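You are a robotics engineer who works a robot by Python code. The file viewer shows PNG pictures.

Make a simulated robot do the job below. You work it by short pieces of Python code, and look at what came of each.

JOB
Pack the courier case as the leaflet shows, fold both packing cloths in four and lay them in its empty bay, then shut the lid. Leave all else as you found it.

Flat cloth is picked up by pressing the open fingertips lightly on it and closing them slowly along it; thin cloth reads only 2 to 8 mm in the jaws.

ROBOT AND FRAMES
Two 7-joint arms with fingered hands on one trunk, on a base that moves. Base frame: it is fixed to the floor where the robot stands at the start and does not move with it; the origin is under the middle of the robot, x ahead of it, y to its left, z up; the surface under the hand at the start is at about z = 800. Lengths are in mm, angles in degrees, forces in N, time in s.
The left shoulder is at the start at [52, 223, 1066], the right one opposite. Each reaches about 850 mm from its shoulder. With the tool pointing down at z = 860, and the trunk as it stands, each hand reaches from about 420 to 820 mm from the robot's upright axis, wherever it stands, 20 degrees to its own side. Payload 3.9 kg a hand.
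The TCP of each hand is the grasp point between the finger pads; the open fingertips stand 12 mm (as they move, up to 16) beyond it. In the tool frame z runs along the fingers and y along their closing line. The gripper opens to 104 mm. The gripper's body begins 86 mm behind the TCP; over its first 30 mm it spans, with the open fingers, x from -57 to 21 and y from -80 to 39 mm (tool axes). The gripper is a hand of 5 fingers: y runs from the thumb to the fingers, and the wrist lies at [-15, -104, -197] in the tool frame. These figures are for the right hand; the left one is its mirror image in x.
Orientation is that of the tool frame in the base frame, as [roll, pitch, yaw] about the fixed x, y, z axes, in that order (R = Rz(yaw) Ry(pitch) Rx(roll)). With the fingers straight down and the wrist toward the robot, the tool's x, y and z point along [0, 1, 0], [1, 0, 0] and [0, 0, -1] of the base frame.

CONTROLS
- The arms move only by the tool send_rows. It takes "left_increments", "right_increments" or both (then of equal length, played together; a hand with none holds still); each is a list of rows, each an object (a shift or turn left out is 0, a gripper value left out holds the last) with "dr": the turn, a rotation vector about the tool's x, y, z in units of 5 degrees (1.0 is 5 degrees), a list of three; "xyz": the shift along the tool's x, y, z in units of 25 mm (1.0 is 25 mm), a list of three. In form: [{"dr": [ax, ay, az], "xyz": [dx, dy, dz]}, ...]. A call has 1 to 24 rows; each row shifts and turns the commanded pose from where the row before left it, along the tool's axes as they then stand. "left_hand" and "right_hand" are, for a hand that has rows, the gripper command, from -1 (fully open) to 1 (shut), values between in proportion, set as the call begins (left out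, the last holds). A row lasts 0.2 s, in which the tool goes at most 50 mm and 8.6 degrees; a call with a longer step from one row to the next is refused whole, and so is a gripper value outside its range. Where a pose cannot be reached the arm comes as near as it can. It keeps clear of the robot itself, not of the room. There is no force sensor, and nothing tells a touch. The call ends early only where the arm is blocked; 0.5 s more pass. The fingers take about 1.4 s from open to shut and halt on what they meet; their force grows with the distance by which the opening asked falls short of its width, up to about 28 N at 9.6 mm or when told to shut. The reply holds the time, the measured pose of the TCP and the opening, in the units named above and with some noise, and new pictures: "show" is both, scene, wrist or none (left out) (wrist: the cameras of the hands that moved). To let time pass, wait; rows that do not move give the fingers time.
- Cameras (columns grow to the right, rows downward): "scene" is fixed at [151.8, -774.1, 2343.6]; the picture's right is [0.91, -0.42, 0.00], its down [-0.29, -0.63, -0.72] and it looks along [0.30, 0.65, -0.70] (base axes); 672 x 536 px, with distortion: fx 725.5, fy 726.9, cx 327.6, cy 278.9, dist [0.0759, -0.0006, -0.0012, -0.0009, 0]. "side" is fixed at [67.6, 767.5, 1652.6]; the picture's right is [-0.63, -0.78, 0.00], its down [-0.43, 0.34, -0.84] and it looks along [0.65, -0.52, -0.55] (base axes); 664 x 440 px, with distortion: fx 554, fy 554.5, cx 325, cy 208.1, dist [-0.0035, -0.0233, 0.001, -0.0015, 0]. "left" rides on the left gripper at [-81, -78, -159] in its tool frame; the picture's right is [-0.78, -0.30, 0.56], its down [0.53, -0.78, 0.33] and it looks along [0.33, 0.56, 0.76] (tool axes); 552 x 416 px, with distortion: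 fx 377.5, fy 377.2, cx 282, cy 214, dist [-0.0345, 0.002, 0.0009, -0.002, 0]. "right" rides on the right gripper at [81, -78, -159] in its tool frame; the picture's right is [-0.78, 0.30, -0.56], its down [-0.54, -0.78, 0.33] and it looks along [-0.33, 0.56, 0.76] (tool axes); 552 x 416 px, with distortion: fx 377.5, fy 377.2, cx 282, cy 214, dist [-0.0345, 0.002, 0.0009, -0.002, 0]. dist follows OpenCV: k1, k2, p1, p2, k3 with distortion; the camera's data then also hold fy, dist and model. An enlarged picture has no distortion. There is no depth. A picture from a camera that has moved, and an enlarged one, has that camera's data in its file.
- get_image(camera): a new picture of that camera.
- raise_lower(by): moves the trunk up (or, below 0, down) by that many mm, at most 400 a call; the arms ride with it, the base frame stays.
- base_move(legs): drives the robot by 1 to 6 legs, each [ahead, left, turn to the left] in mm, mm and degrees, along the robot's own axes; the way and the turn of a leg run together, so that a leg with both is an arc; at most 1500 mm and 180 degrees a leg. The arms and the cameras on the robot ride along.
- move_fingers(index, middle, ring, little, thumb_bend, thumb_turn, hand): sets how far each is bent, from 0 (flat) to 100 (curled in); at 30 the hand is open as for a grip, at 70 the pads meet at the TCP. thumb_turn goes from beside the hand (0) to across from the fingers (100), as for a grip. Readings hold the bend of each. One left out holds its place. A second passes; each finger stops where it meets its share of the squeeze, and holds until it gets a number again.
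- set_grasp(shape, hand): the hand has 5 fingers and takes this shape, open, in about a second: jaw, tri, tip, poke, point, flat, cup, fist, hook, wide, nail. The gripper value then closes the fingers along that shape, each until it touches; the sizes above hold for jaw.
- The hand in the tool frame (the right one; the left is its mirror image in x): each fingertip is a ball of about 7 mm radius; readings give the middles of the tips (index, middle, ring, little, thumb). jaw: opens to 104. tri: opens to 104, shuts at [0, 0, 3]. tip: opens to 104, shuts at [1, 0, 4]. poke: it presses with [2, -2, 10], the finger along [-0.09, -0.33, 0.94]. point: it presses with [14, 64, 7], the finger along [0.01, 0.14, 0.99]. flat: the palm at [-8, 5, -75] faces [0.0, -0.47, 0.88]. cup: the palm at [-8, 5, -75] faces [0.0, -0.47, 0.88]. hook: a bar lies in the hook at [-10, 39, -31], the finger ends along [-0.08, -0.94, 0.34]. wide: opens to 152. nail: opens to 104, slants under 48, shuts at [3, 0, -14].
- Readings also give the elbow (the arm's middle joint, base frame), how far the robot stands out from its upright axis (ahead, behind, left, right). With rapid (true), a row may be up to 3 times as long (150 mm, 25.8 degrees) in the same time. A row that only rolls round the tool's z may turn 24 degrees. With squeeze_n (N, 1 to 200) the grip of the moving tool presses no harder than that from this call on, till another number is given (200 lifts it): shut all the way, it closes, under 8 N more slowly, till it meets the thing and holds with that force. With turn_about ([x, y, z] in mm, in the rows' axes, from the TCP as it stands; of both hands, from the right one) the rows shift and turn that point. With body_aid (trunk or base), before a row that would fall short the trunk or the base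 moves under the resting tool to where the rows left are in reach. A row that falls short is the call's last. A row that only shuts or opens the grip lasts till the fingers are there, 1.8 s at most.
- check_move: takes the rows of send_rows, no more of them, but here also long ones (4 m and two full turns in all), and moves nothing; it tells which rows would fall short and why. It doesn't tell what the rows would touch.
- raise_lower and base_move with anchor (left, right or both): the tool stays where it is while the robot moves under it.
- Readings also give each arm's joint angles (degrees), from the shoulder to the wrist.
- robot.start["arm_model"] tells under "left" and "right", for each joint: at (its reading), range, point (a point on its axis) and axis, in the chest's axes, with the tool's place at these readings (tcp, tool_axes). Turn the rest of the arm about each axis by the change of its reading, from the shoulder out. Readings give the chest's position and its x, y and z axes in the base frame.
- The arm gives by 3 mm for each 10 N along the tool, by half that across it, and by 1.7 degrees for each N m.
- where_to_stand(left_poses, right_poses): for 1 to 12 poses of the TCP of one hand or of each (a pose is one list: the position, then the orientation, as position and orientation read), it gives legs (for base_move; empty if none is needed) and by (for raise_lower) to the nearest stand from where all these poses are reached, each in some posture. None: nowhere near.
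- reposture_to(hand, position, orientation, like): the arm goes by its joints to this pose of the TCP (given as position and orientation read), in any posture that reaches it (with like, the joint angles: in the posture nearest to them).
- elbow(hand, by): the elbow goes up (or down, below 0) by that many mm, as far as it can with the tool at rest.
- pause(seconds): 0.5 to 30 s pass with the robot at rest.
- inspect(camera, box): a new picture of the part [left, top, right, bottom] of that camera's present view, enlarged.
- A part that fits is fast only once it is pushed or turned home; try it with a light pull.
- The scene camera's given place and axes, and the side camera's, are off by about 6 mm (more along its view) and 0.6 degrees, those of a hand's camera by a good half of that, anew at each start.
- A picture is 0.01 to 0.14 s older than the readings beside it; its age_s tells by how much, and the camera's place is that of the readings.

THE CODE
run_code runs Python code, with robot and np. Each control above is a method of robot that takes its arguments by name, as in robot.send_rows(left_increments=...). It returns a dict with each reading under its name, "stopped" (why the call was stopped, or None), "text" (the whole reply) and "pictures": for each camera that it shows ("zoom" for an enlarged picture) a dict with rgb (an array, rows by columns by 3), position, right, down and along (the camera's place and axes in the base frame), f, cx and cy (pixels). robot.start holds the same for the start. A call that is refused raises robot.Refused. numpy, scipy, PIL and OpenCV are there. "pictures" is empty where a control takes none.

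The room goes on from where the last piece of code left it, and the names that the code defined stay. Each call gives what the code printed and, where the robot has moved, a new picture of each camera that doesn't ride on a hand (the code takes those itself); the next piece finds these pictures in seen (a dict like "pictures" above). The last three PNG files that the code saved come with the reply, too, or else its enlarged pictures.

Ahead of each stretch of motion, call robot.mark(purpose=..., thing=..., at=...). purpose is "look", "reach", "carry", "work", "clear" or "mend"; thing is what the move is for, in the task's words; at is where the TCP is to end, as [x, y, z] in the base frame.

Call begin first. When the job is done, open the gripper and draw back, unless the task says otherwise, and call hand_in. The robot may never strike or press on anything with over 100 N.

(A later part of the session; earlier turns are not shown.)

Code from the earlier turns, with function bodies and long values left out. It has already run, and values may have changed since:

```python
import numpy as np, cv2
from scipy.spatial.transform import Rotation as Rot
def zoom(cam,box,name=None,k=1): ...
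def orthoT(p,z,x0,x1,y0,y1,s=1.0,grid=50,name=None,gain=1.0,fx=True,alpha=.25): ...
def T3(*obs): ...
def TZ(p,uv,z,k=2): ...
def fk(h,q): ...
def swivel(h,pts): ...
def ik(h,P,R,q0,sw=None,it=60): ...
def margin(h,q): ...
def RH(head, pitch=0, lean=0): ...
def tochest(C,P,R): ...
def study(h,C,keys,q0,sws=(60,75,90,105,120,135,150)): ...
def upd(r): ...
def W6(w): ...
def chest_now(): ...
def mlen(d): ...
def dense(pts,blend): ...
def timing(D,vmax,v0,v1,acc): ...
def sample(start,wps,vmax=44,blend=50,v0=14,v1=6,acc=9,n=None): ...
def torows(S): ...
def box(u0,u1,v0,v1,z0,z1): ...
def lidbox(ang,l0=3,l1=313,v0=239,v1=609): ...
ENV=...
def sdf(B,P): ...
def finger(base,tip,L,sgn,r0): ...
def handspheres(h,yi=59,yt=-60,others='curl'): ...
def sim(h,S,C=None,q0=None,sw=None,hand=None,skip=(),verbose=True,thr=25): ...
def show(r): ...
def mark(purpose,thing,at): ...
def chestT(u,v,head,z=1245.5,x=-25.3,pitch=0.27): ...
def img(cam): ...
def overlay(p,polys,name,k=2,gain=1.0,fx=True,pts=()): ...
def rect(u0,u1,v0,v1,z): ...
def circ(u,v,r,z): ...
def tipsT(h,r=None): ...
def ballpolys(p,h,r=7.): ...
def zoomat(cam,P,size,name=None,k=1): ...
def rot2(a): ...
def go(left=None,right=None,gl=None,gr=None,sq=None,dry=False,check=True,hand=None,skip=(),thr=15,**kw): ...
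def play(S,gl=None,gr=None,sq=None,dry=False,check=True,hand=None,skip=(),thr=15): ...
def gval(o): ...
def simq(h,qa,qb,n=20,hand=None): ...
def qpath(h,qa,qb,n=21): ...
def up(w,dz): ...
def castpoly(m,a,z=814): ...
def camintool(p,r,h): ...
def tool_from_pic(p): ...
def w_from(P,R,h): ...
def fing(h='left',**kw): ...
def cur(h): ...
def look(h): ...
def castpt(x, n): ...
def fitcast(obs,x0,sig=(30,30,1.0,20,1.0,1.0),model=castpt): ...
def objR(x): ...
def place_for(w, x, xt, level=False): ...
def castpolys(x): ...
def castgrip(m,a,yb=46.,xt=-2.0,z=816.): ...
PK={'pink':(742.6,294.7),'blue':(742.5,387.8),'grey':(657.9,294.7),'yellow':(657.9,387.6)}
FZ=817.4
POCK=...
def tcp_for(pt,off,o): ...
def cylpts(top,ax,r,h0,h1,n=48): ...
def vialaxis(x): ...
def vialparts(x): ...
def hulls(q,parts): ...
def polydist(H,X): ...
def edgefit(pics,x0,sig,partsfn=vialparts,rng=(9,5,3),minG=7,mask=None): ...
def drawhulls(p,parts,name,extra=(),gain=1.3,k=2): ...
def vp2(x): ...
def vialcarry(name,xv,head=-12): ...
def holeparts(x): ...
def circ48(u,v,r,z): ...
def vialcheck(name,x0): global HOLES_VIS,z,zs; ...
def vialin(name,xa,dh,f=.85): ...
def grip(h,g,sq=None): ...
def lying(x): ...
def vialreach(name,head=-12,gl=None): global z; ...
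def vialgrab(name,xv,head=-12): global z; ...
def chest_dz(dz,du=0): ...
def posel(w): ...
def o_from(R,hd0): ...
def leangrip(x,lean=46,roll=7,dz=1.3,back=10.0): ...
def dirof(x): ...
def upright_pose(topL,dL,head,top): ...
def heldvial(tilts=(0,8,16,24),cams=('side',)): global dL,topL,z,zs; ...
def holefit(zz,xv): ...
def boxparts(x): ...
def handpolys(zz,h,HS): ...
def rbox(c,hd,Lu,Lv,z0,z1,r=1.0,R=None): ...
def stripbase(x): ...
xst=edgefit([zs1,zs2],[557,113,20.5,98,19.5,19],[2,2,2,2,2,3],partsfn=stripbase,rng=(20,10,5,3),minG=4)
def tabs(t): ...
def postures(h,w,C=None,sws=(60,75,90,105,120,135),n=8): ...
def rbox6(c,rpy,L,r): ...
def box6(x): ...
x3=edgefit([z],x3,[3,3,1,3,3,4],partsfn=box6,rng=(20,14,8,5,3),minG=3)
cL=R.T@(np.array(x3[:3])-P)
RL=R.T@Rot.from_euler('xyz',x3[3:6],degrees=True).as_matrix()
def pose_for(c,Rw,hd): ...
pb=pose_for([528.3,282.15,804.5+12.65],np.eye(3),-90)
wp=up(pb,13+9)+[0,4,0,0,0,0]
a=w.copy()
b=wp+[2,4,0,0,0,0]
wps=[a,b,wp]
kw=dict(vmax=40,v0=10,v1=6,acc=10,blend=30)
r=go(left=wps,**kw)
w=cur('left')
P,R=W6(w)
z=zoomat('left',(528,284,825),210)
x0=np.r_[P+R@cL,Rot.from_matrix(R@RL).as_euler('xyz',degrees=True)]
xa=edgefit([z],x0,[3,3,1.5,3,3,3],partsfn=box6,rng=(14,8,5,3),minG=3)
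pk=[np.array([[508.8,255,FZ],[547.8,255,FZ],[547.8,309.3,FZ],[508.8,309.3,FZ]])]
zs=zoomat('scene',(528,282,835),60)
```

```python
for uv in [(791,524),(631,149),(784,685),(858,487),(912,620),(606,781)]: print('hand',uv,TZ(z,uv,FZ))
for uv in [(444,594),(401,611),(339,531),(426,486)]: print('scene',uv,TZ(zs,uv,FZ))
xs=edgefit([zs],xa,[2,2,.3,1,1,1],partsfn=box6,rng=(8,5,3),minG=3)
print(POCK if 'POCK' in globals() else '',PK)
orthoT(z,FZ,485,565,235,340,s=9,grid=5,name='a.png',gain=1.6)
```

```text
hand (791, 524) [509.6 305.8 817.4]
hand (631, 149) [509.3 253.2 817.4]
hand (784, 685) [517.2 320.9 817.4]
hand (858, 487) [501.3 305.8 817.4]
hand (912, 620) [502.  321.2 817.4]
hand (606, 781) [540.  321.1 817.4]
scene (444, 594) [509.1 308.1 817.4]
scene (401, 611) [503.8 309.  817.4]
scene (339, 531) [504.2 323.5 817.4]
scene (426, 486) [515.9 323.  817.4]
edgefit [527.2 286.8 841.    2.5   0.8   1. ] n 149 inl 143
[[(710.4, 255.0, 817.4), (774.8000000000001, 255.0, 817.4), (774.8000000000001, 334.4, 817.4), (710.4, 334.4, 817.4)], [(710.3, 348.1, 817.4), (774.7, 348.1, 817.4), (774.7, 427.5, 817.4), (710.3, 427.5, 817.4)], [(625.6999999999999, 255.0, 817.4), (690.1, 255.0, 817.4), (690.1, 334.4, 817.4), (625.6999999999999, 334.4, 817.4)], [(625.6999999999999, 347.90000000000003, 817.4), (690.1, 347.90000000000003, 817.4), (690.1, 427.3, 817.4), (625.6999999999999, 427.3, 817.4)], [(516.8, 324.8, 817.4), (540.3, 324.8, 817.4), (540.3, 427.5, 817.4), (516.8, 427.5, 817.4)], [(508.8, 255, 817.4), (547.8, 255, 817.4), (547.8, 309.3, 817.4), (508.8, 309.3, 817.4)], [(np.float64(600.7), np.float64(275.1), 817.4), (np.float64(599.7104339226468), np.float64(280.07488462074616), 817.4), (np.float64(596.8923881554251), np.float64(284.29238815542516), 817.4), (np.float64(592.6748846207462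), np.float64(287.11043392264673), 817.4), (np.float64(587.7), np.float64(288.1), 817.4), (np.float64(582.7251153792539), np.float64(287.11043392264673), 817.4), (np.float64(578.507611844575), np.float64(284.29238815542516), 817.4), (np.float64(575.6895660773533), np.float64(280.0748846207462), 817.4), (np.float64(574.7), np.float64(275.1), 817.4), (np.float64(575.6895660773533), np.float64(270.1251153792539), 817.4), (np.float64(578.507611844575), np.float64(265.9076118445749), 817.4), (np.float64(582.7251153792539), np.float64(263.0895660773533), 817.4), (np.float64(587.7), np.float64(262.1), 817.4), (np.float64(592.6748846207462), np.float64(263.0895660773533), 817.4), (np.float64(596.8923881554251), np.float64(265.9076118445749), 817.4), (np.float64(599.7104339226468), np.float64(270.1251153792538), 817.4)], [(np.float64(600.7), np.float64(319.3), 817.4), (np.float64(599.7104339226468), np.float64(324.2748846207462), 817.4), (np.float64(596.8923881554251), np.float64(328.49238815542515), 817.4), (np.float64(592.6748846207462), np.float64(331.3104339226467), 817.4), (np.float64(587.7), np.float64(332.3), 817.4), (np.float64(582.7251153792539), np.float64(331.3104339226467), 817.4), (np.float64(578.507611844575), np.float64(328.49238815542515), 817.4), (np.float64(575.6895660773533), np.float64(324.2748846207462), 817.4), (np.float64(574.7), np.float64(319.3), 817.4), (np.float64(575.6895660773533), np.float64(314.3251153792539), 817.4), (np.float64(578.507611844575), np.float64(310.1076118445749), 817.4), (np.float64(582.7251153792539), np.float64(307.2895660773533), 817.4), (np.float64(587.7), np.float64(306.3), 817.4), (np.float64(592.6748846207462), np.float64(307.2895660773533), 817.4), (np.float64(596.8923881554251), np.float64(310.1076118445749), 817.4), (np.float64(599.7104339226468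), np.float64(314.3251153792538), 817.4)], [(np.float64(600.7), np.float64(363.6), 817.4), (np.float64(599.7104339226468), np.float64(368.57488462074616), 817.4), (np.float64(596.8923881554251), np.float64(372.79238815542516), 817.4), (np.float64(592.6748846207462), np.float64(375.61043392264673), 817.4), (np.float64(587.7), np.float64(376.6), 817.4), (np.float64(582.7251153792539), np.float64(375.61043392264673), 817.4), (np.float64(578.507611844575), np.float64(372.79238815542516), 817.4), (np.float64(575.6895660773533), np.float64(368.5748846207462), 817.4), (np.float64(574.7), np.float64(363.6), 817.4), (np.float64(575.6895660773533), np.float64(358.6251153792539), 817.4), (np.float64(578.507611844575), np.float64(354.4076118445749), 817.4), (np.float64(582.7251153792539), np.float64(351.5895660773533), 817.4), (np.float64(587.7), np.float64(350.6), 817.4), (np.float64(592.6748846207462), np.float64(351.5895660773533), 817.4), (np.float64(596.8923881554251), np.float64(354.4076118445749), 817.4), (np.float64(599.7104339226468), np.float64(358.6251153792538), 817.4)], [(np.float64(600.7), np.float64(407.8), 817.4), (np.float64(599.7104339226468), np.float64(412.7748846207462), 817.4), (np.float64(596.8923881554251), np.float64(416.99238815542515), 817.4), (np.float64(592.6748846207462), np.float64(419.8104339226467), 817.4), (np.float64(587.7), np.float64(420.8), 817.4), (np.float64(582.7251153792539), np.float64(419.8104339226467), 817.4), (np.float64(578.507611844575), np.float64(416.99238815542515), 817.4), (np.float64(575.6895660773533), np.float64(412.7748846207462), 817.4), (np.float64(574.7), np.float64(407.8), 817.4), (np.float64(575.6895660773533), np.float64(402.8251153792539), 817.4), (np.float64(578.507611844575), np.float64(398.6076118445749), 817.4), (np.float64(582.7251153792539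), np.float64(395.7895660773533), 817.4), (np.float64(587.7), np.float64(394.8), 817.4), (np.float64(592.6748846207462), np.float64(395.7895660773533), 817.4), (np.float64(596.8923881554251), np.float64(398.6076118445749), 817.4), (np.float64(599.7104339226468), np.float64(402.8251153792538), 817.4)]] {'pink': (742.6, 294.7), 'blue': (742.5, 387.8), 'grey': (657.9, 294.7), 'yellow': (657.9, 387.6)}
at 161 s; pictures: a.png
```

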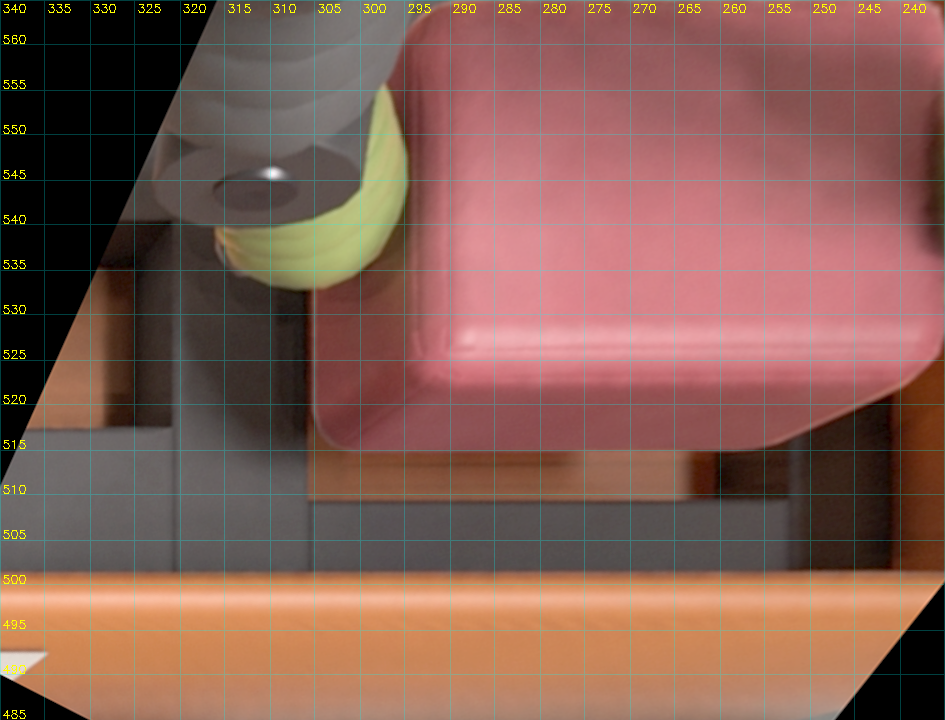

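```python
w=cur('left'); a_=w+[0.4,-6.2,-5,-0.7,0,0]; b_=w+[0.4,-6.2,-14.8,-0.7,0,0]
r=go(left=[a_,b_],vmax=6,v0=6,v1=4,blend=2); print(r['left_fingertips'])
p=look('left'); w=cur('left'); print(w)
z=zoomat('left',(528,284,820),210)
xa2=edgefit([z],xa+[0.4,-6.2,-14.8,0,0,-.7],[3,3,1.5,3,3,3],partsfn=box6,rng=(14,8,5,3),minG=3)
drawhulls(z,box6(xa2)+pk,'a.png',ballpolys(z,'left',6.5),gain=1.5)
zs=zoomat('scene',(528,282,830),60,name='b.png',k=2)
```

```text
t=162.3 rows=3 stopped=None
 left: [534.2 306.6 830.1 -89.7  -0.5  -0.1] err [ 0.7 -0.7 -0.4 -0.5 -0.1  0.1] open 46.9 q [  79   76 -118  106  122  -40  -89] sw 116 elbow [ 344.2  527.2 1217.1]
[[-7.9, 55.7, 2.3], [8.7, -12.2, -48.6], [24.1, -13.8, -56.3], [35.1, -11.7, -63.4], [-3.9, -5.8, 1.5]]
[534.1 306.5 831.1 -89.7  -0.5  -0.1]
edgefit [527.8 281.8 826.7   0.9  -1.1  -0.5] n 175 inl 168
at 162 s; pictures: scene, side, a.png, b.png
```

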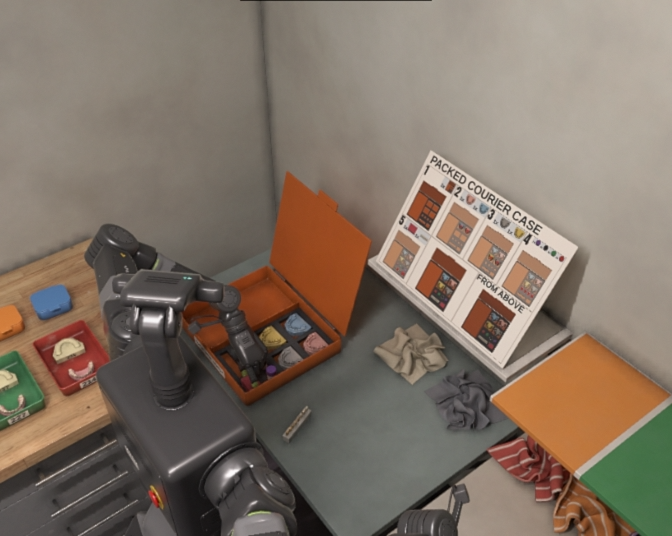

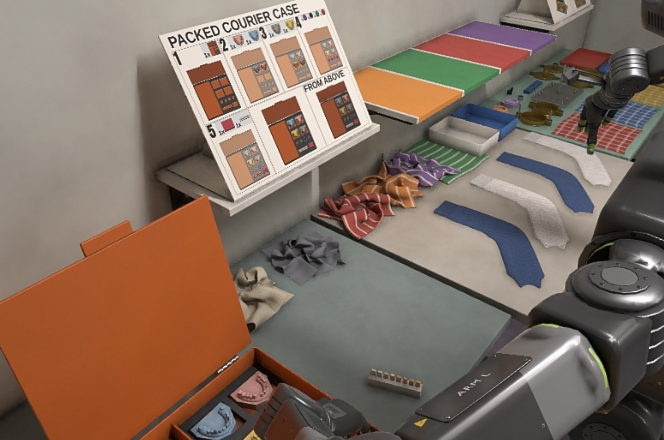

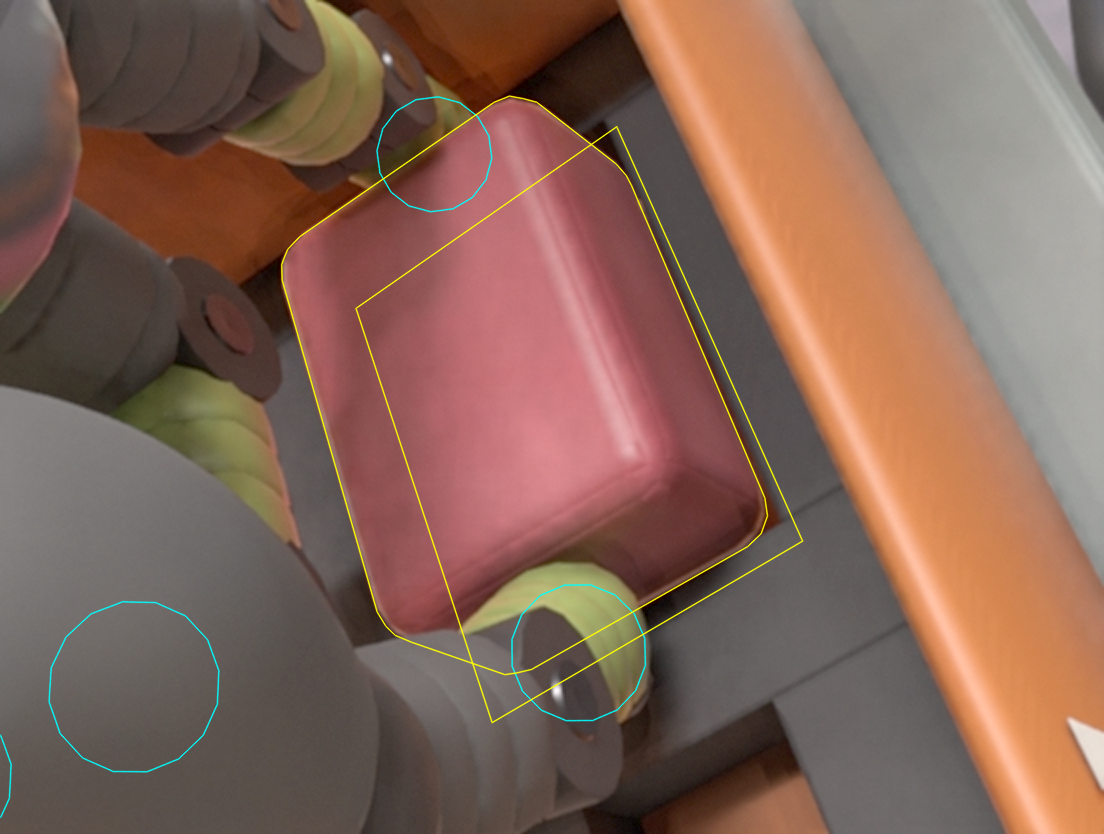

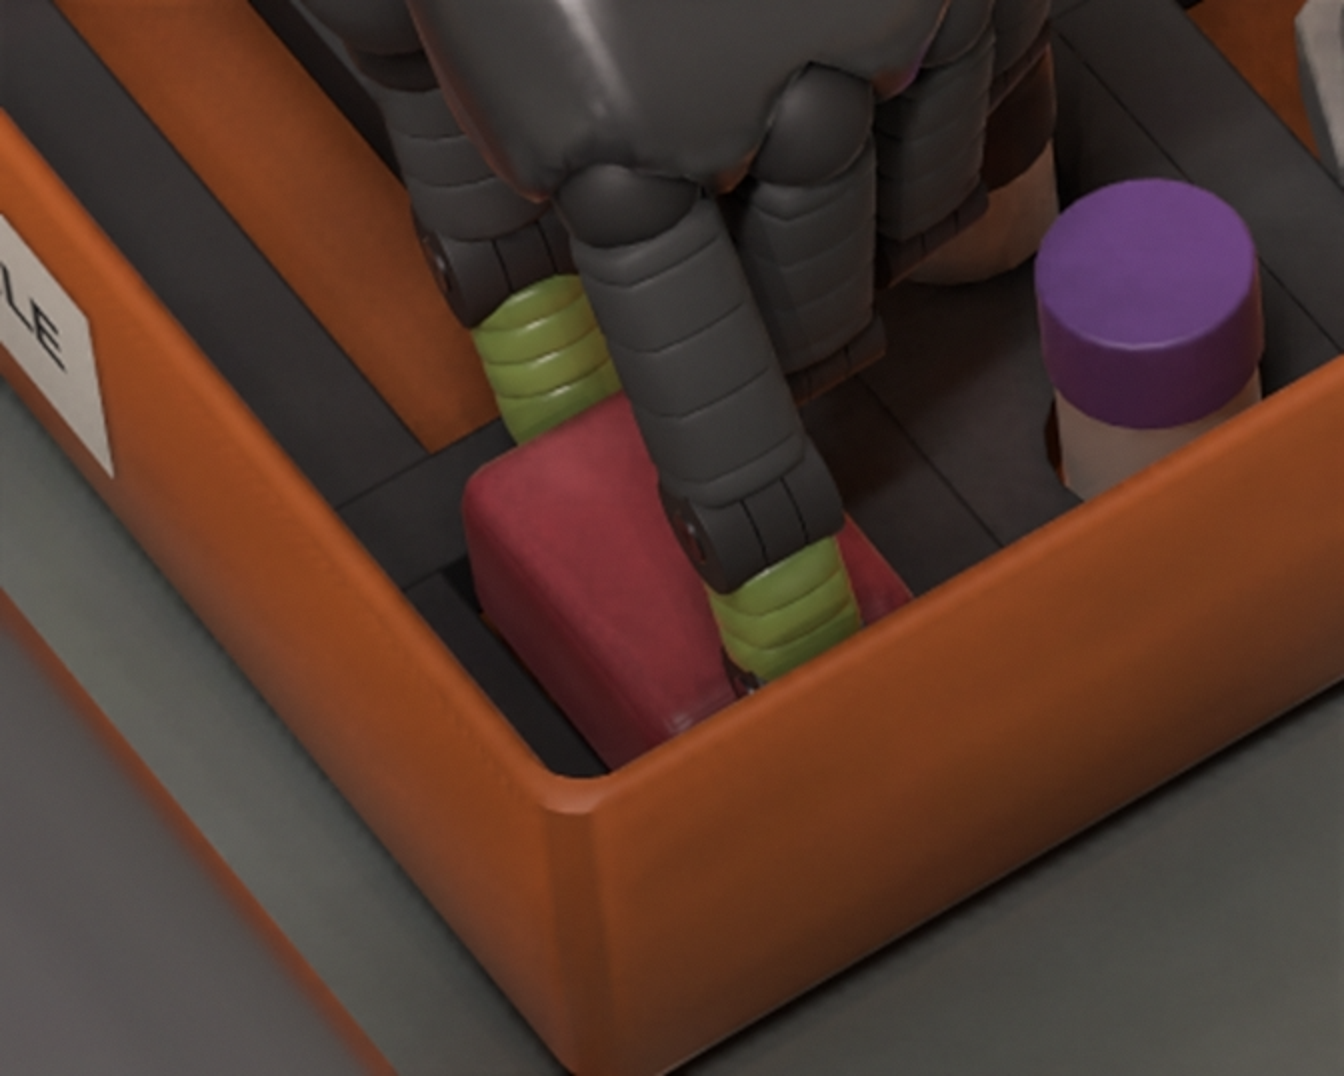

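```python
mark('clear','red box',up(cur('left'),60))
r=fing('left',thumb_bend=63)
p=look('left'); w=cur('left'); print(w)
z=zoomat('left',(528,284,820),210)
xa3=edgefit([z],[528.3,281,817.5,0,0,0],[3,3,3,3,3,3],partsfn=box6,rng=(14,8,5,3),minG=3)
drawhulls(z,[],'a.png',gain=1.5)
zs=zoomat('scene',(528,282,830),60); drawhulls(zs,box6([528.3,282,817.2,0,0,0]),'b.png')
```

```text
t 163.4 stopped None index [-7.6 54.7  2.8] middle [  8.7 -12.2 -48.6] thumb [ -5.9 -16.8   1.3] bend [34.0, 95.0, 96.0, 97.0, 60.0, 99.0] open 56.4 pose [534.6 305.1 830.8 -89.7  -0.5  -0.1]
[533.4 307.  830.9 -89.6  -0.5  -0.1]
edgefit [529.8 281.4 814.6  -2.6  -2.3  -0.5] n 157 inl 141
at 163 s; pictures: scene, side, a.png, b.png
```

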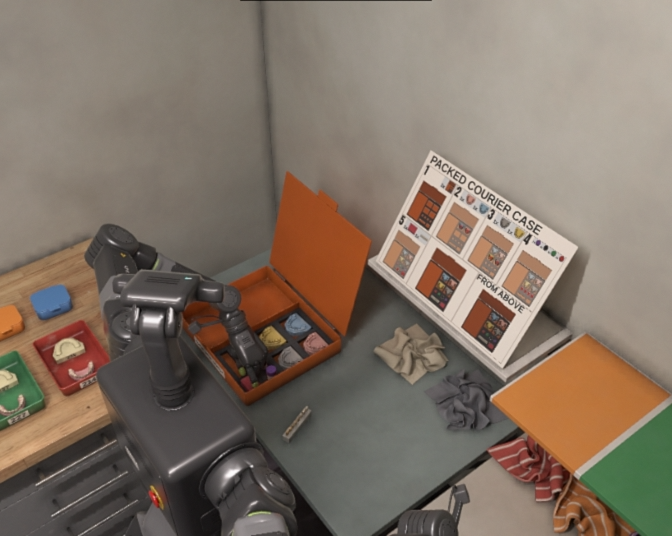

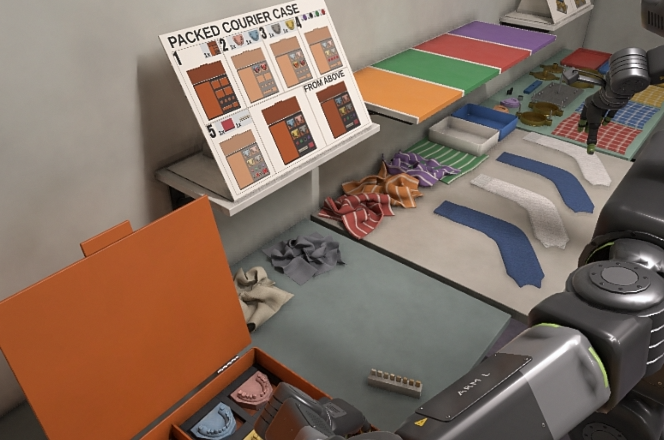

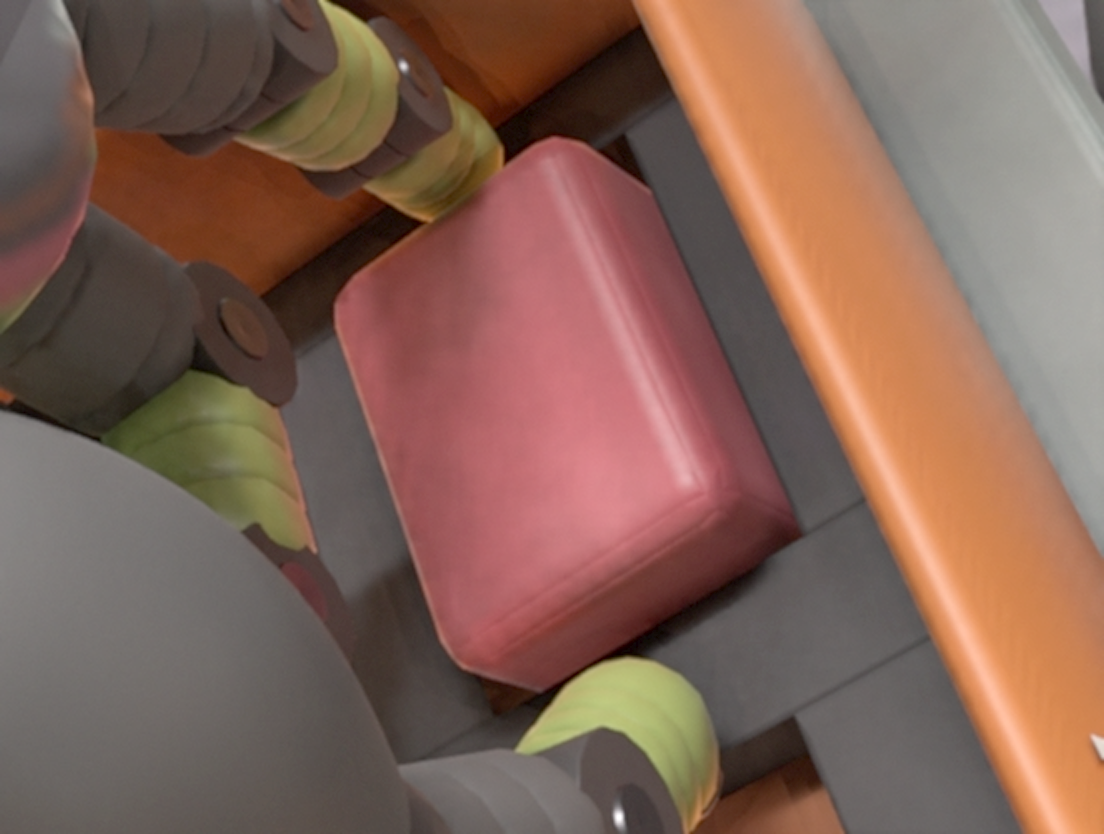

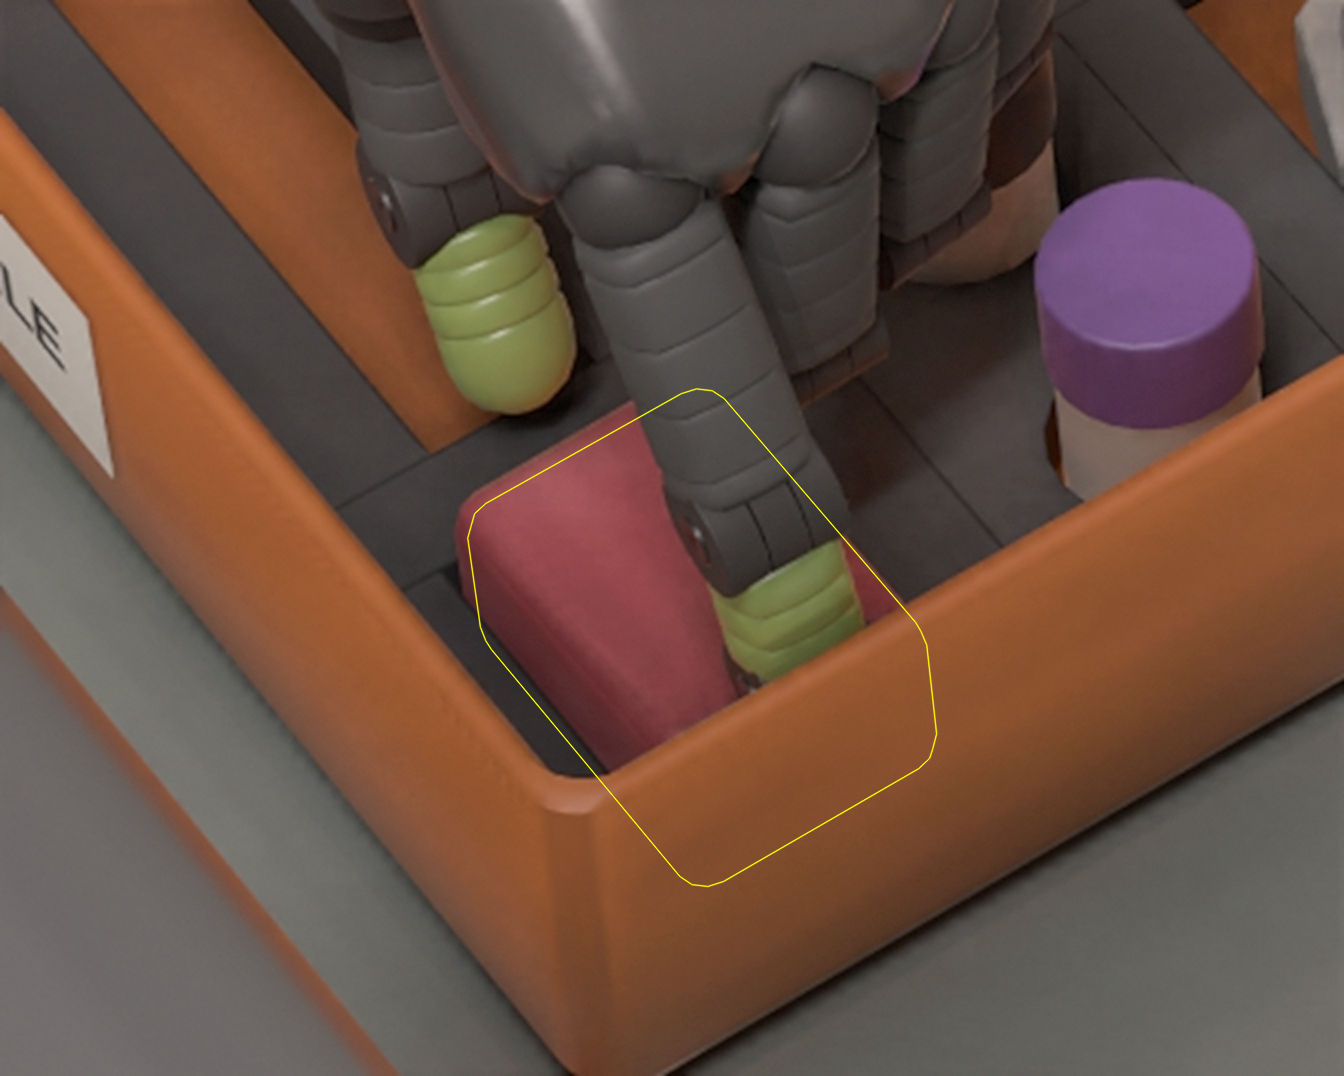

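```python
ENV['redbox']=box(510.5,546,257,307,800,830); ENV.pop('strip',None)
gs=tcp_for([xst[0],xst[1],816.7],[-1,-0.3,3.0],np.array([xst[2],0,0])); print(gs)
w=cur('left'); a=w+[0,1.5,62,0,0,0]; m=np.r_[560,175,912,-15,0,0]; pre=up(gs,45)
wps=[a,m,pre]; kw=dict(vmax=44,v0=12,v1=8,acc=11,blend=35)
S=sample(w,wps,**kw); sim('left',S,hand=handspheres('left',55,-17),thr=15,skip=('foam','redbox'))
t=robot.check_move(left_increments=torows(S))['text']; print(len(S),t[:200])
if t.startswith('every'):
    mark('reach','shade strip',gs)
    r=go(left=wps,**kw)
    r=robot.set_grasp(shape='tip',hand='left'); upd(r); print(r['time_s'],r['left_fingertips'],r['left_opening'],r['left_bend'])
    p=look('left'); print(cur('left'))
    z=zoomat('left',(557,113,815),300)
    x1=edgefit([z],xst,[3,3,2,.1,.1,.1],partsfn=stripbase,rng=(10,7,5,3),minG=3); drawhulls(z,stripbase(x1),'a.png',ballpolys(z,'left',6.5))
    zs=zoomat('scene',(528,282,830),60); drawhulls(zs,box6([528.3,282,817.2,0,0,0]),'b.png')
```

```text
[557.  113.8 819.7  20.5   0.    0. ]
left n=17 margin(-7, 'j3', 5) fails[] q_end [  90   21 -135  131   35  -88  147] {'cright/index': (3.1, 0), 'vblack2/curled': (14.9, 0)}
18 every row is in reach
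left fingertips at the last pose, as now bent (base frame): [[573.0, 249.0, 861.0], [508.0, 228.0, 913.0], [498.0, 239.0, 920.0], [494.0, 250.0, 927.0], [511.0, 212.0, 863.0]]
t=168.1 rows=17 stopped=None
 left: [558.2 112.7 863.1  20.4  -0.4   0.1] err [ 1.2 -1.1 -1.6 -0.1 -0.4  0.1] open 58.2 q [  58   36 -100  131   19 -104  116] sw 79 elbow [ 485.9  391.6 1092.3]
169.0 [[-0.6, 57.4, 2.6], [7.7, -4.2, -47.1], [23.8, -9.5, -57.0], [35.5, -10.7, -61.7], [-0.2, -57.9, 1.3]] 96.1 [31.0, 93.0, 97.0, 96.0, 36.0, 98.0]
[558.6 113.6 864.6  20.4  -0.3   0.1]
edgefit [557.  115.5  20.4 100.8  19.6  20.6] n 185 inl 183
at 172 s; pictures: scene, side, a.png, b.png
```

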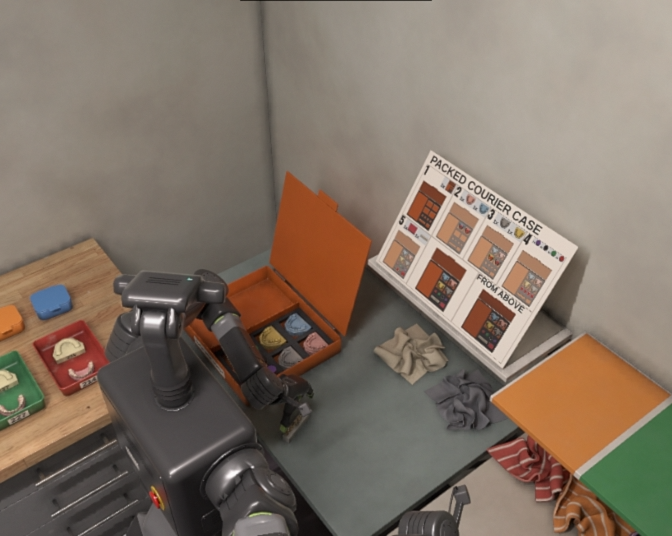

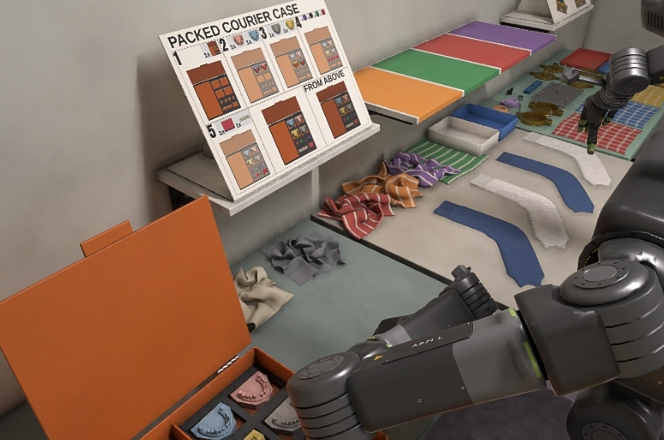

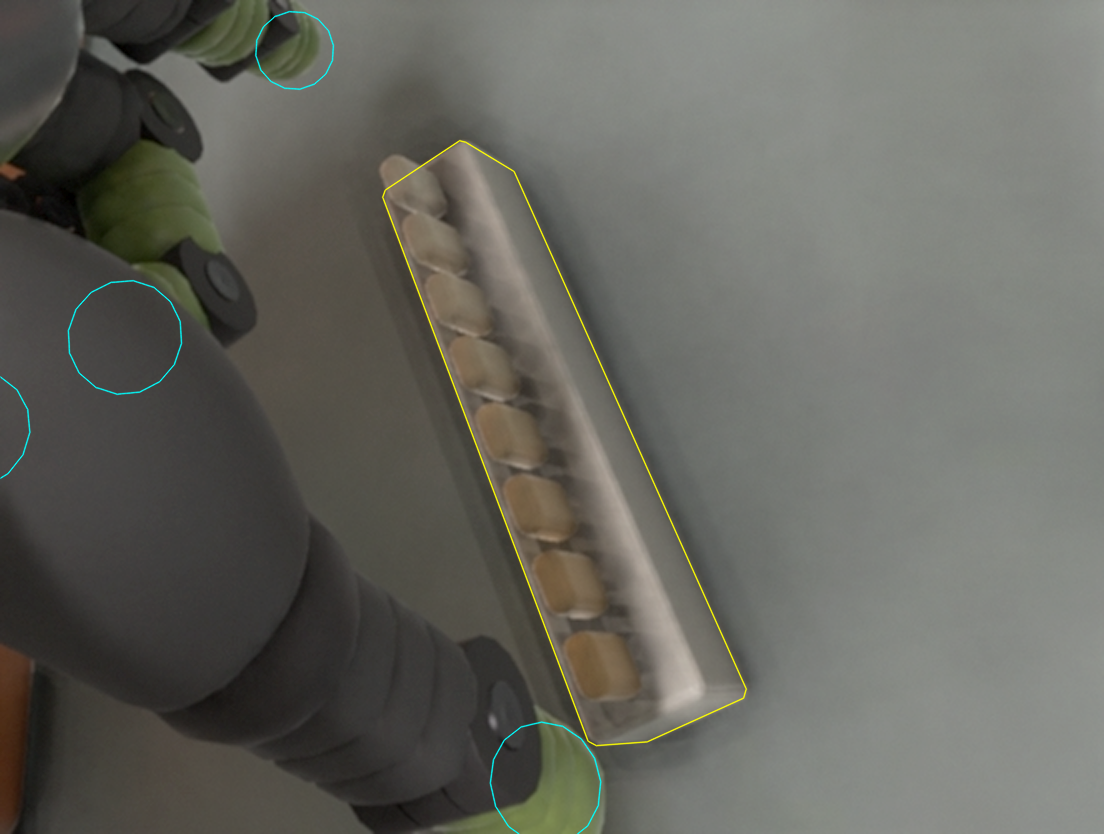

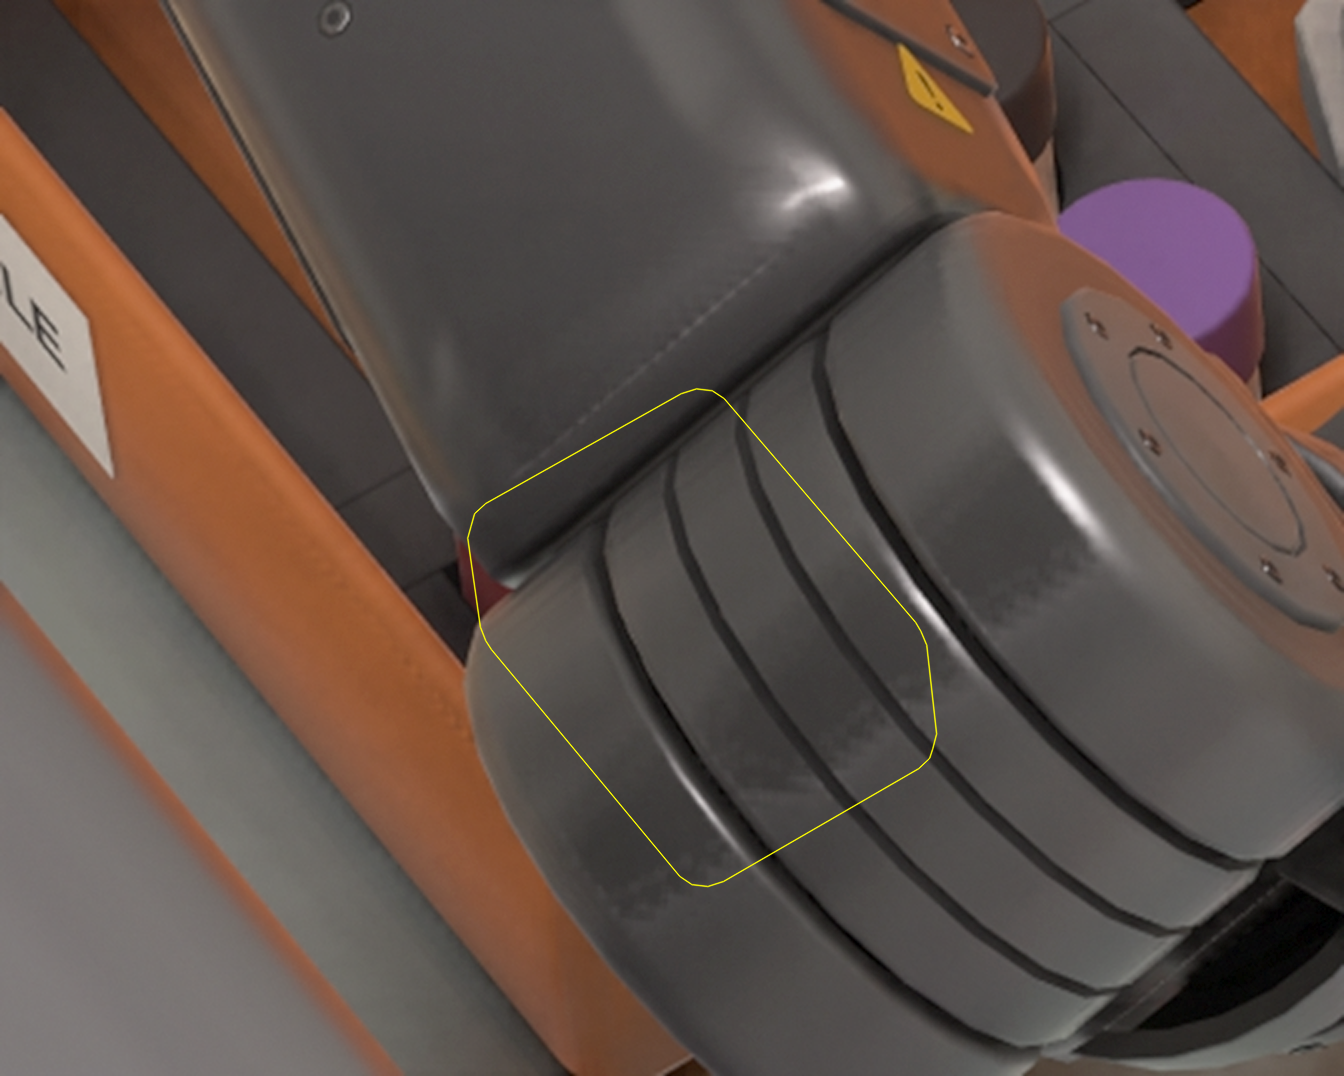

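```python
xm=np.array(xst)*.4+np.array(x1)*.6
gs=tcp_for([xm[0],xm[1],816.7],[-0.6,0,3.0],np.array([xm[2],0,0])); print(gs)
r=go(left=[up(gs,15)],vmax=12,v0=8,v1=5); print(r['left_fingertips'],r['left_opening'])
p=look('left'); print(cur('left'))
z=zoomat('left',(555,112,815),330)
def strip6(x): 
    return [rbox6(x[:3],x[3:6],[100.2,20.3,20.6],1.2)]
x2=edgefit([z],[xm[0],xm[1],811.1,0,0,20.5],[3,3,1.5,.1,.1,2],partsfn=strip6,rng=(10,7,5,3),minG=3); drawhulls(z,strip6(x2),'a.png',ballpolys(z,'left',6.5),gain=1.5)
P,R=W6(cur('left')); print('strip centre in tool',R.T@(np.array(x2[:3])-P))
zs=zoomat('scene',(557,113,825),80); drawhulls(zs,stripbase(xst),'b.png',ballpolys(zs,'left',6.5))
```

```text
[556.8 115.  819.7  20.4   0.    0. ]
t=174.5 rows=3 stopped=None
 left: [555.8 114.  833.9  20.5   0.   -0.2] err [-1.1 -0.9 -0.8  0.1  0.  -0.2] open 93.9 q [  56   35 -104  127   15 -100  118] sw 80 elbow [ 481.9  389.6 1085.9]
[[0.6, 57.7, 2.3], [7.7, -4.2, -47.1], [24.7, -8.5, -56.0], [35.9, -8.6, -62.9], [-0.5, -60.2, 2.0]] 93.9
[556.4 113.9 834.2  20.5   0.   -0.3]
edgefit [556.9 114.2 811.3   4.3  -0.   20.5] n 179 inl 173
strip centre in tool [ 0.2  0.6 23. ]
at 177 s; pictures: scene, side, a.png, b.png
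```

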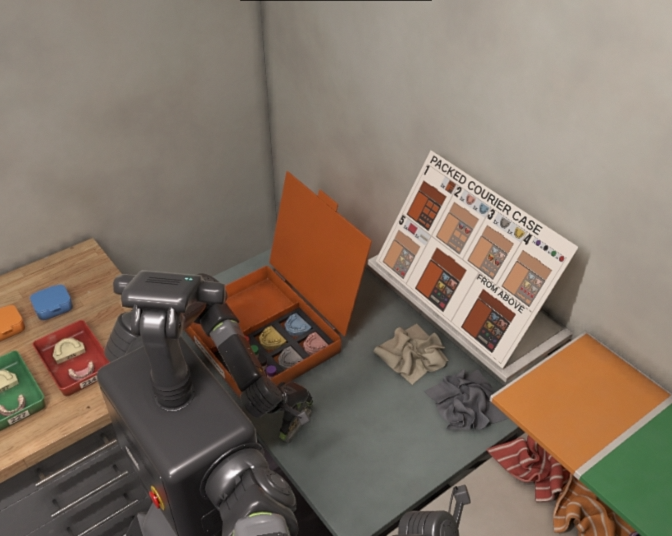

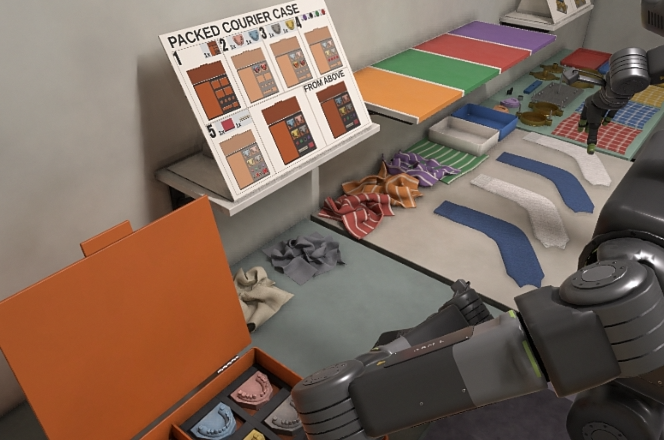

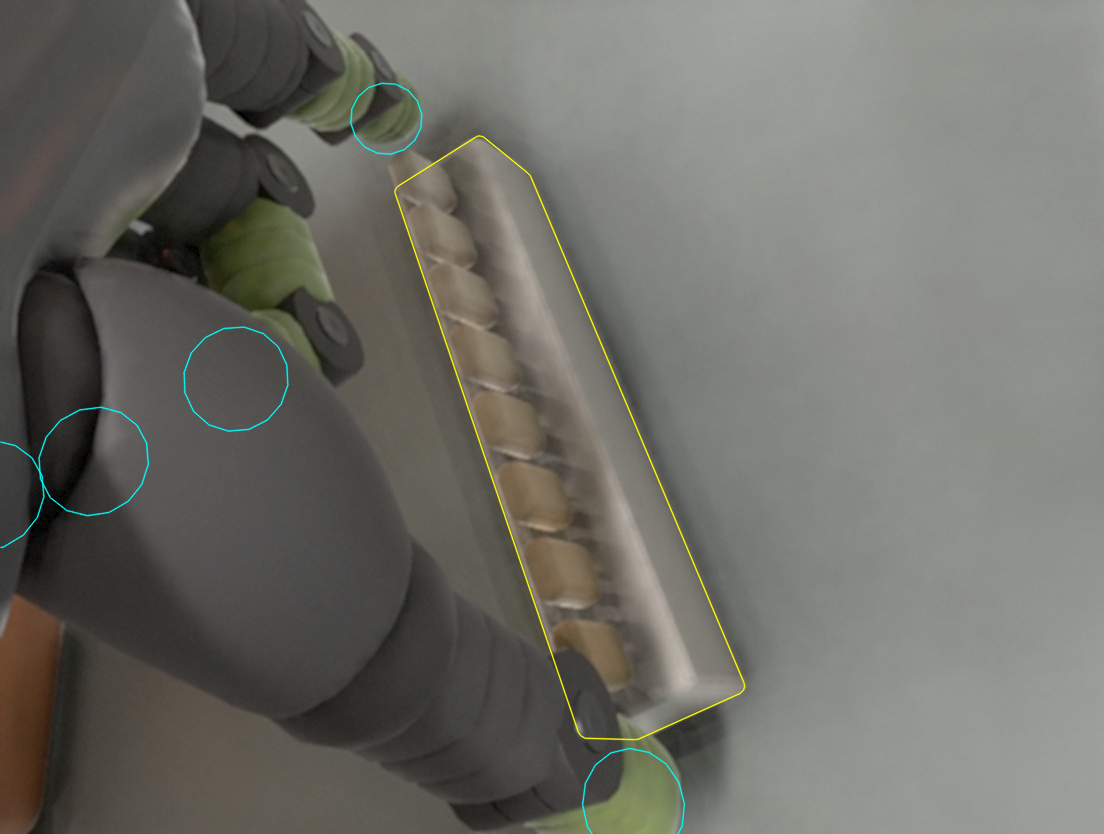

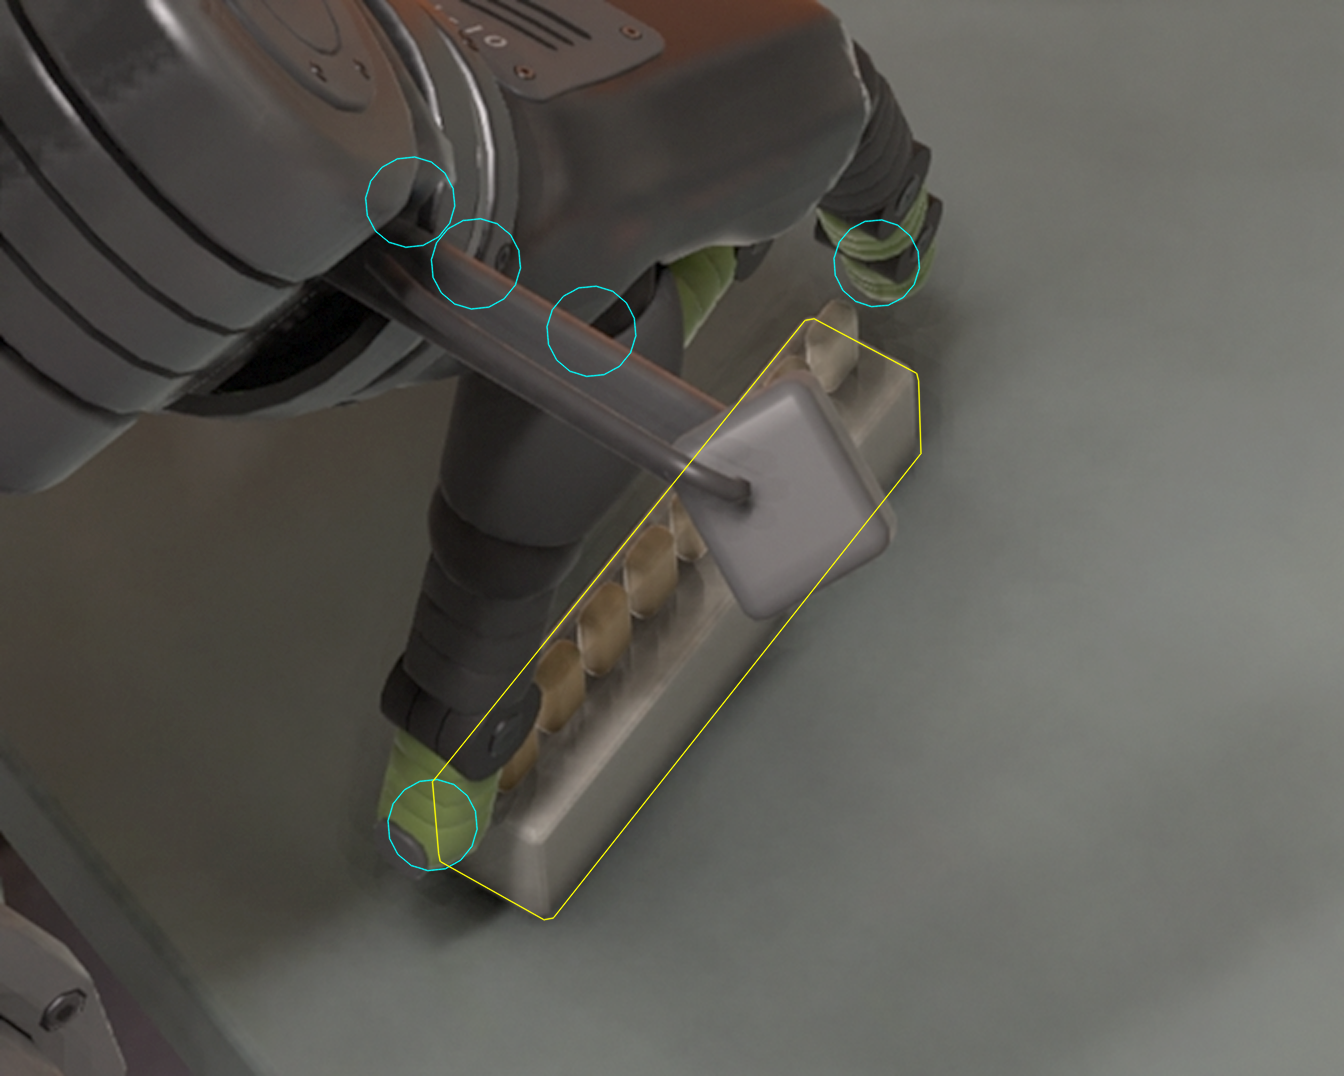

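```python
def toolpt(zz,uv,xplane,h='left',k=2):
    P,R=W6(cur(h)); a=TZ(zz,uv,800.,k); b=TZ(zz,uv,900.,k); a=R.T@(a-P); b=R.T@(b-P); t=(xplane-a[0])/(b[0]-a[0]); return a+(b-a)*t
print('thumb IP',toolpt(z,(597,718),-9.5),'index DIP',toolpt(z,(383,62),-8),'PIP',toolpt(z,(315,30),-10))
print('tri',T3((z,(597,718),2),(zs,(503,738),2)))
P,R=W6(cur('left')); X=T3((z,(597,718),2),(zs,(503,738),2)); X=X[0] if isinstance(X,tuple) else X; print(R.T@(np.array(X)-P))
z2=zoom('left',[270,300,400,416],name='a.png',k=2); z3=zoom('left',[210,120,310,220],name='b.png',k=2)
```

```text
thumb IP [ -9.5 -53.4 -17.7] index DIP [-8.  57.9 -9. ] PIP [-10.   50.8 -31.9]
tri (array([509.6,  87.3, 850.7]), [[-0.9, 0.1], [0.5, 0.6]])
[ -8.6 -53.1 -16.5]
at 179 s; pictures: a.png, b.png
```

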